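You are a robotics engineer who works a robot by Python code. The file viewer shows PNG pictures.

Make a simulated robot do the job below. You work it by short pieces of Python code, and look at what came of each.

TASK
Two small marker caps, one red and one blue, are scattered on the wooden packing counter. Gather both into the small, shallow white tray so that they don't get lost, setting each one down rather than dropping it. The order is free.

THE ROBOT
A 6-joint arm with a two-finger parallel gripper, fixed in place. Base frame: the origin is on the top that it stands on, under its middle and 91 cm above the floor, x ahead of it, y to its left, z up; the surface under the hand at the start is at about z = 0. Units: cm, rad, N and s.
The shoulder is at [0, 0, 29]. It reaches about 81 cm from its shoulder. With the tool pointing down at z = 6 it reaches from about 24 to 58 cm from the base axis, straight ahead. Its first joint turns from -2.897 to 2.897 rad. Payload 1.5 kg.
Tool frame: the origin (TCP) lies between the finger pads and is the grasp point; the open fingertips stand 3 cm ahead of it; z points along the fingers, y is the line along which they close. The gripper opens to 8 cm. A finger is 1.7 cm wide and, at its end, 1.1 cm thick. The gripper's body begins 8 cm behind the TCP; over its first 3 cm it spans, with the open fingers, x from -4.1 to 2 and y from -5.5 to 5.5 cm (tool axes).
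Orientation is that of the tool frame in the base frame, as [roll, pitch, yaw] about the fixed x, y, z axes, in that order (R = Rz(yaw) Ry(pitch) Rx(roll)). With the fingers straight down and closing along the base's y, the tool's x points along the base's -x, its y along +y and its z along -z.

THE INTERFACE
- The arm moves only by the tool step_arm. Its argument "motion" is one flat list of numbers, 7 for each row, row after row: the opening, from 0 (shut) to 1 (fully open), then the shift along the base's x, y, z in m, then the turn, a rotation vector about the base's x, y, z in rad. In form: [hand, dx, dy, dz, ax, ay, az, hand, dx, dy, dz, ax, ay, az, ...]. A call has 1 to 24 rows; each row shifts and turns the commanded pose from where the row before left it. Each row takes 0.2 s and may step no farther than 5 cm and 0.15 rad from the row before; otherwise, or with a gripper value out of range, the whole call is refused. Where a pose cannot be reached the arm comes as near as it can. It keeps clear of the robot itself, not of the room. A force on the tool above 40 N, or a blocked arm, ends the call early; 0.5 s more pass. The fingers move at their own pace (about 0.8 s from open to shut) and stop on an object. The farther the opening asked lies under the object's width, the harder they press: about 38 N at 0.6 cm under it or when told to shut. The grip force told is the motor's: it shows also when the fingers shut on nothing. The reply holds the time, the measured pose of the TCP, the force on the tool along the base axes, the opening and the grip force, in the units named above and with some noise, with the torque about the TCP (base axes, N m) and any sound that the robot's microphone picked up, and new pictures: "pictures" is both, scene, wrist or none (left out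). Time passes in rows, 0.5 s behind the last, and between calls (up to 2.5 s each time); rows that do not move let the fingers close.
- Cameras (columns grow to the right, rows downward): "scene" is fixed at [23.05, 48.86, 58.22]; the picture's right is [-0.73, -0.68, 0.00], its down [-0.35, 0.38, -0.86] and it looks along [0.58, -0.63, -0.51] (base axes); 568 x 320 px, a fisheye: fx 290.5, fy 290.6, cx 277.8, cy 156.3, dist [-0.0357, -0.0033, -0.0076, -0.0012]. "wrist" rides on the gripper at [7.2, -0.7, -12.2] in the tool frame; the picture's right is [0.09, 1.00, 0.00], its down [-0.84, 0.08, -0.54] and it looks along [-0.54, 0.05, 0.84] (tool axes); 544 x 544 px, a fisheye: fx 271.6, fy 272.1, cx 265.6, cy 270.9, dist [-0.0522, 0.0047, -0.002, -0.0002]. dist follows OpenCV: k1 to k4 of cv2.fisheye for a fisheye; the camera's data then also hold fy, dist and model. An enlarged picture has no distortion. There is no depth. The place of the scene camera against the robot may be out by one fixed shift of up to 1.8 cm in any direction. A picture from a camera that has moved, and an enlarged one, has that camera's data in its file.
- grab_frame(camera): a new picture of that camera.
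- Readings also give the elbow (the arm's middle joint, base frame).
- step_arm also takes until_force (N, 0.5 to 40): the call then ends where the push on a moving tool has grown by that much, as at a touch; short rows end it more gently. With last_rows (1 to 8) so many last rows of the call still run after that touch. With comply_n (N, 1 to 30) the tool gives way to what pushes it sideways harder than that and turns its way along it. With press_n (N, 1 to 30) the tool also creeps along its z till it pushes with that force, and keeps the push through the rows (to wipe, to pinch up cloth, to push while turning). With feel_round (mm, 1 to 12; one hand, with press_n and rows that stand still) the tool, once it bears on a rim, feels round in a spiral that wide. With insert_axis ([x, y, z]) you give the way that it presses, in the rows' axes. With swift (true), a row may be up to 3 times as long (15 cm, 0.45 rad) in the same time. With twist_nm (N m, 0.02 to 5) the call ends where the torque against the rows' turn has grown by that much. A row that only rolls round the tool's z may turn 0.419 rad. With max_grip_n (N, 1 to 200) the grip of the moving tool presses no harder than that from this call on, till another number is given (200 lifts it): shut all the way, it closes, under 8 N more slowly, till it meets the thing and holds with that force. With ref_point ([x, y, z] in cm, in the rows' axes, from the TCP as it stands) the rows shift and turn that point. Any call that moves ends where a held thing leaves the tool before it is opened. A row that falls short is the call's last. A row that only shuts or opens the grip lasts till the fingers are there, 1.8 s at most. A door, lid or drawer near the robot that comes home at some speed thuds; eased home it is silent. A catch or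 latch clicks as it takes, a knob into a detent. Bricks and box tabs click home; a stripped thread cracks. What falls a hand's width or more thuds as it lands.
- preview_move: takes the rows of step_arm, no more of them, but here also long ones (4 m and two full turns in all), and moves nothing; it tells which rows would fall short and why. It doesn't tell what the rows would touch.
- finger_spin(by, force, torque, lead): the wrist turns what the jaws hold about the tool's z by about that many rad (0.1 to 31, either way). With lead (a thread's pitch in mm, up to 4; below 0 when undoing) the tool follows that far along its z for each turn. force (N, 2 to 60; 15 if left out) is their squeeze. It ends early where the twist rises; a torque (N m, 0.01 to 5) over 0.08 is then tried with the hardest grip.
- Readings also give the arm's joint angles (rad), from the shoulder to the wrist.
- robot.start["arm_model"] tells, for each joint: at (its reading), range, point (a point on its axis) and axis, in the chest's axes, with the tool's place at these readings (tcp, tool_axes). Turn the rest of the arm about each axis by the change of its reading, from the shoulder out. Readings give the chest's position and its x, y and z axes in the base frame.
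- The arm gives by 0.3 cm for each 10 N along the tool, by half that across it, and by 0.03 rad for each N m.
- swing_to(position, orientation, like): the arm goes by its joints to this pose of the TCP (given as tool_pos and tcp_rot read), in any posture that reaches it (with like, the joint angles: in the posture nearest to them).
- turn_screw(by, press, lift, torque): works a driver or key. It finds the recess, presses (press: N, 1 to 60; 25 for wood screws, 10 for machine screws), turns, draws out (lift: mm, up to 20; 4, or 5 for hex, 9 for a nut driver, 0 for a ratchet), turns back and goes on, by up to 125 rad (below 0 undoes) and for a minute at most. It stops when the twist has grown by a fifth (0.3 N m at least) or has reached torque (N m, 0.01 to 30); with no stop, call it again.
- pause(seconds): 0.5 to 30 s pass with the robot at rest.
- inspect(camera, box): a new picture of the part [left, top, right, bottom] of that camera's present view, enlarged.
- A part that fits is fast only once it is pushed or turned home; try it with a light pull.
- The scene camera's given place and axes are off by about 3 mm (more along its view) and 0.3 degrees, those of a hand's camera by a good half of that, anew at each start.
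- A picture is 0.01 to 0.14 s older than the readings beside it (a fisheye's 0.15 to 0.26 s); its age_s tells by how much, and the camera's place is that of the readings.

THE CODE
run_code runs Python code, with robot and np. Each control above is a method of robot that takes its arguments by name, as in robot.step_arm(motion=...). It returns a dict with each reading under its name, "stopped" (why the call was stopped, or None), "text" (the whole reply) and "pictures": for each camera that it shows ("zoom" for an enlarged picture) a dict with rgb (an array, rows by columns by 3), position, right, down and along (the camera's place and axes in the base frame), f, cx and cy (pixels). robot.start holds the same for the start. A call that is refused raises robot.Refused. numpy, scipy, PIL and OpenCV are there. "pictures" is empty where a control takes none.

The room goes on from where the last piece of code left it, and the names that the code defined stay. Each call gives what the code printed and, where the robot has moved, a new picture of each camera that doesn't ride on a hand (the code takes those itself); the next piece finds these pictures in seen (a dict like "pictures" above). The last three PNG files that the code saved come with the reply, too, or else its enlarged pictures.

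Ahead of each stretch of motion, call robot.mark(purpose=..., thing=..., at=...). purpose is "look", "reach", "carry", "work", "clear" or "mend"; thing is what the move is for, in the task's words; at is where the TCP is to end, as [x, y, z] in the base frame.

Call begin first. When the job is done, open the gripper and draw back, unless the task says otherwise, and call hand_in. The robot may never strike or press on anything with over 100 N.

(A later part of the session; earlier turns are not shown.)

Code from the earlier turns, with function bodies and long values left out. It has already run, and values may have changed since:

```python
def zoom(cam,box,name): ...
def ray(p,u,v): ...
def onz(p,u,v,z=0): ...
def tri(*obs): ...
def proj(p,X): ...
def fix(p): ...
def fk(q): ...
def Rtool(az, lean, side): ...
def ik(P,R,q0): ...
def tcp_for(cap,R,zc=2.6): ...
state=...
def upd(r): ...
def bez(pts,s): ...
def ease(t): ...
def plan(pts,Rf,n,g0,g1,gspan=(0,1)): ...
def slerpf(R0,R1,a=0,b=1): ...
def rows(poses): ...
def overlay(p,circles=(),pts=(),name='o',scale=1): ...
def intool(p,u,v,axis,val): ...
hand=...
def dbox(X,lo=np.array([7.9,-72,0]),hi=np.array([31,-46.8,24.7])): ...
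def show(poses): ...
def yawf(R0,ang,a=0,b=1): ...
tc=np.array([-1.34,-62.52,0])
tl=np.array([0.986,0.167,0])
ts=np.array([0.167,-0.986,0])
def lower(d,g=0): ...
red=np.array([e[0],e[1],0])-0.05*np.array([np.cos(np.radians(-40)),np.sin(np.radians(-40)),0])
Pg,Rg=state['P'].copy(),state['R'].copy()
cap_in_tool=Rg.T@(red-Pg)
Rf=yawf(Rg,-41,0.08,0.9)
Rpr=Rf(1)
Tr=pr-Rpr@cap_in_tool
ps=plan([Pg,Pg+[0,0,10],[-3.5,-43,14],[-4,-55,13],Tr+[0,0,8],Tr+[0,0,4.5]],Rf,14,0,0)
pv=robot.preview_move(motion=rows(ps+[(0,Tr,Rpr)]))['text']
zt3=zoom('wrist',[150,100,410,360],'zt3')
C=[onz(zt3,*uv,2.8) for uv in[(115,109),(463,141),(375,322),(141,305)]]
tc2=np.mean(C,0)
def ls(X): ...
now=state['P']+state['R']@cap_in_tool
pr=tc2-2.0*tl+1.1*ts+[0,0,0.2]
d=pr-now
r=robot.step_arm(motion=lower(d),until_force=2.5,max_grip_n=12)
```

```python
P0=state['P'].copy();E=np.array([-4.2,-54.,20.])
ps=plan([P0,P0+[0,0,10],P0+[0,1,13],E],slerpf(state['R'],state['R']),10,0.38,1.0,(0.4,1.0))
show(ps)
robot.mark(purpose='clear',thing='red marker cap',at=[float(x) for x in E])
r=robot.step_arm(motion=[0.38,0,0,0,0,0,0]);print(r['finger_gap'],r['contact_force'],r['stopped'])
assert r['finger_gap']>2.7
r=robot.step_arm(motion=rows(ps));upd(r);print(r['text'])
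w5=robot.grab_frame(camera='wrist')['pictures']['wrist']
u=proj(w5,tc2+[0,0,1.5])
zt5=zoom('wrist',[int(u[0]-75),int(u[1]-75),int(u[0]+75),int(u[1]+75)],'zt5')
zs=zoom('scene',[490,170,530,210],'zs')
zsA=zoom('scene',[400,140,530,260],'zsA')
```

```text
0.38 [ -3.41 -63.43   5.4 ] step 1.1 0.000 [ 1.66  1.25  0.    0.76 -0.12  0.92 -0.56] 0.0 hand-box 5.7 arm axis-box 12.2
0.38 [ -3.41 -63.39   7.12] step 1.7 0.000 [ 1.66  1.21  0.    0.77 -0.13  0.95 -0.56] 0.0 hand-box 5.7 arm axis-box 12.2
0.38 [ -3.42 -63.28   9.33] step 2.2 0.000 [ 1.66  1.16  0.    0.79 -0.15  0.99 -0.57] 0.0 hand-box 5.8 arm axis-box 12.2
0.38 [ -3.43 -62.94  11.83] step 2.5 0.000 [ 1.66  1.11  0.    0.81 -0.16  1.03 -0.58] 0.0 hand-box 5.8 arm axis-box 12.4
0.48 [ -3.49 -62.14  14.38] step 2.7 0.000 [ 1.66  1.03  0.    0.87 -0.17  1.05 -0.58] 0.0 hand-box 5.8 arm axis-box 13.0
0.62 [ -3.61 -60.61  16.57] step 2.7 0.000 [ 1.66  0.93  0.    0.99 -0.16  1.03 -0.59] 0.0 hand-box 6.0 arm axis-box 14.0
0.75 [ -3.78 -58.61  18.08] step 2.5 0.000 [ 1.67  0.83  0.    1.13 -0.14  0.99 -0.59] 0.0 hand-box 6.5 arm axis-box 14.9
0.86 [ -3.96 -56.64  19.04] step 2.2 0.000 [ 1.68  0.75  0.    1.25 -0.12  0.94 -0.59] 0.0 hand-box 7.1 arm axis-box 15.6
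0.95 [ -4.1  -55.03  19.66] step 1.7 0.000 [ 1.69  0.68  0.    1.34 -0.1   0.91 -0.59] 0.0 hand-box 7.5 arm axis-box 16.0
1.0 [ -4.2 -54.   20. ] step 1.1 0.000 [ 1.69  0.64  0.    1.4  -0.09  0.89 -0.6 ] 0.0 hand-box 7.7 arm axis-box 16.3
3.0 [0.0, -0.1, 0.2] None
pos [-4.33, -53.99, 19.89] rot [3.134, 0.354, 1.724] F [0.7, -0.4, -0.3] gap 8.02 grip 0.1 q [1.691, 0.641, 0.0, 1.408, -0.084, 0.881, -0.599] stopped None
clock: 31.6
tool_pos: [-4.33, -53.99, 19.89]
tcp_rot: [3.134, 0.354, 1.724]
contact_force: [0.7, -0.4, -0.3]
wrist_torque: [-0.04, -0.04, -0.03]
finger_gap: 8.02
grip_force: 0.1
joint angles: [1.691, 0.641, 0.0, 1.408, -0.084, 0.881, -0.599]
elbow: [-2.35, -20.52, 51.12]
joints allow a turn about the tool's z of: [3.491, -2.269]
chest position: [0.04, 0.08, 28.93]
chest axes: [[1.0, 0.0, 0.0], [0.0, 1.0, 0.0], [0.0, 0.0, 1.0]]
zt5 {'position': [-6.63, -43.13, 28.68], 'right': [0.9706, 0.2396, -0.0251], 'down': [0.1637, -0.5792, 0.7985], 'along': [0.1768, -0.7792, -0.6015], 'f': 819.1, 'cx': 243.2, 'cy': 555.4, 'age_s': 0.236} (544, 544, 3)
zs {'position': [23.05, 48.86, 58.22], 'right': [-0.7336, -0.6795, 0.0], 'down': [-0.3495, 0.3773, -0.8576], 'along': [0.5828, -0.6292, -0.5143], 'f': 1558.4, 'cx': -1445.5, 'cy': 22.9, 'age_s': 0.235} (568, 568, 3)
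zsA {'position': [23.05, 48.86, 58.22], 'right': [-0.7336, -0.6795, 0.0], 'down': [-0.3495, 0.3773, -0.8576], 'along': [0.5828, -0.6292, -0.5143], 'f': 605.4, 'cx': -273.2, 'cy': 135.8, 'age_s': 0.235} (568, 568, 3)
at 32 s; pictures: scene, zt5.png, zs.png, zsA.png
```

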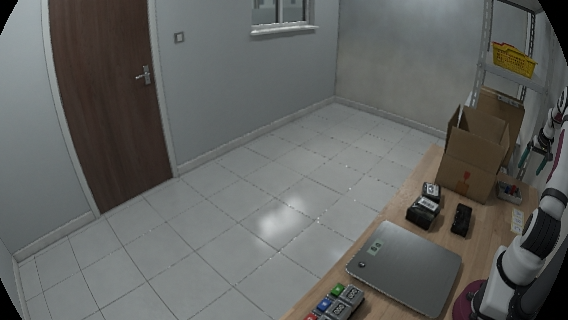

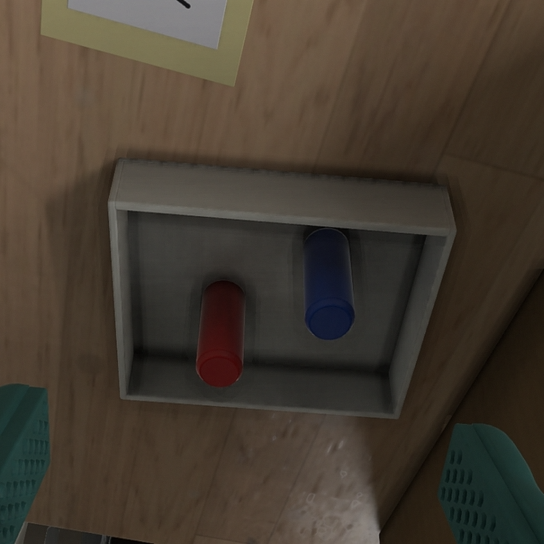

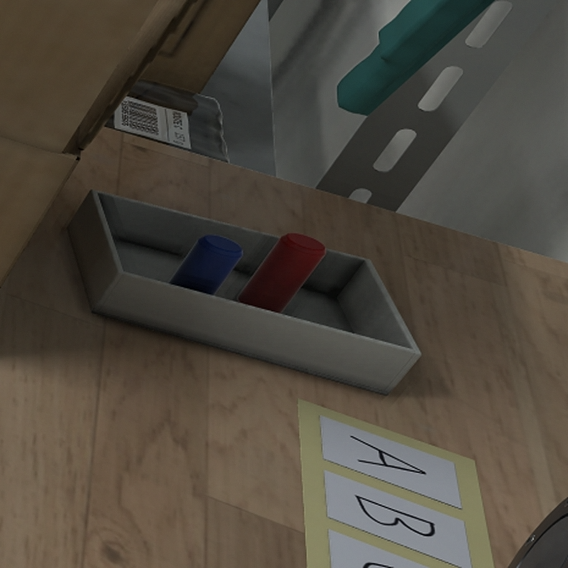

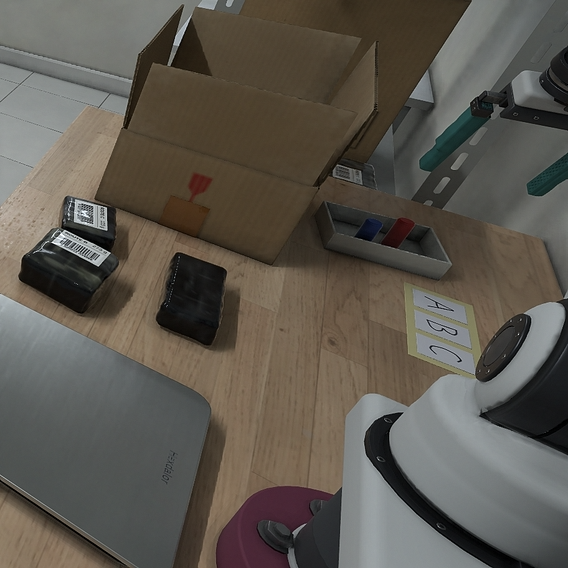

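Request:
hand_in()

```text
Handed in.
```

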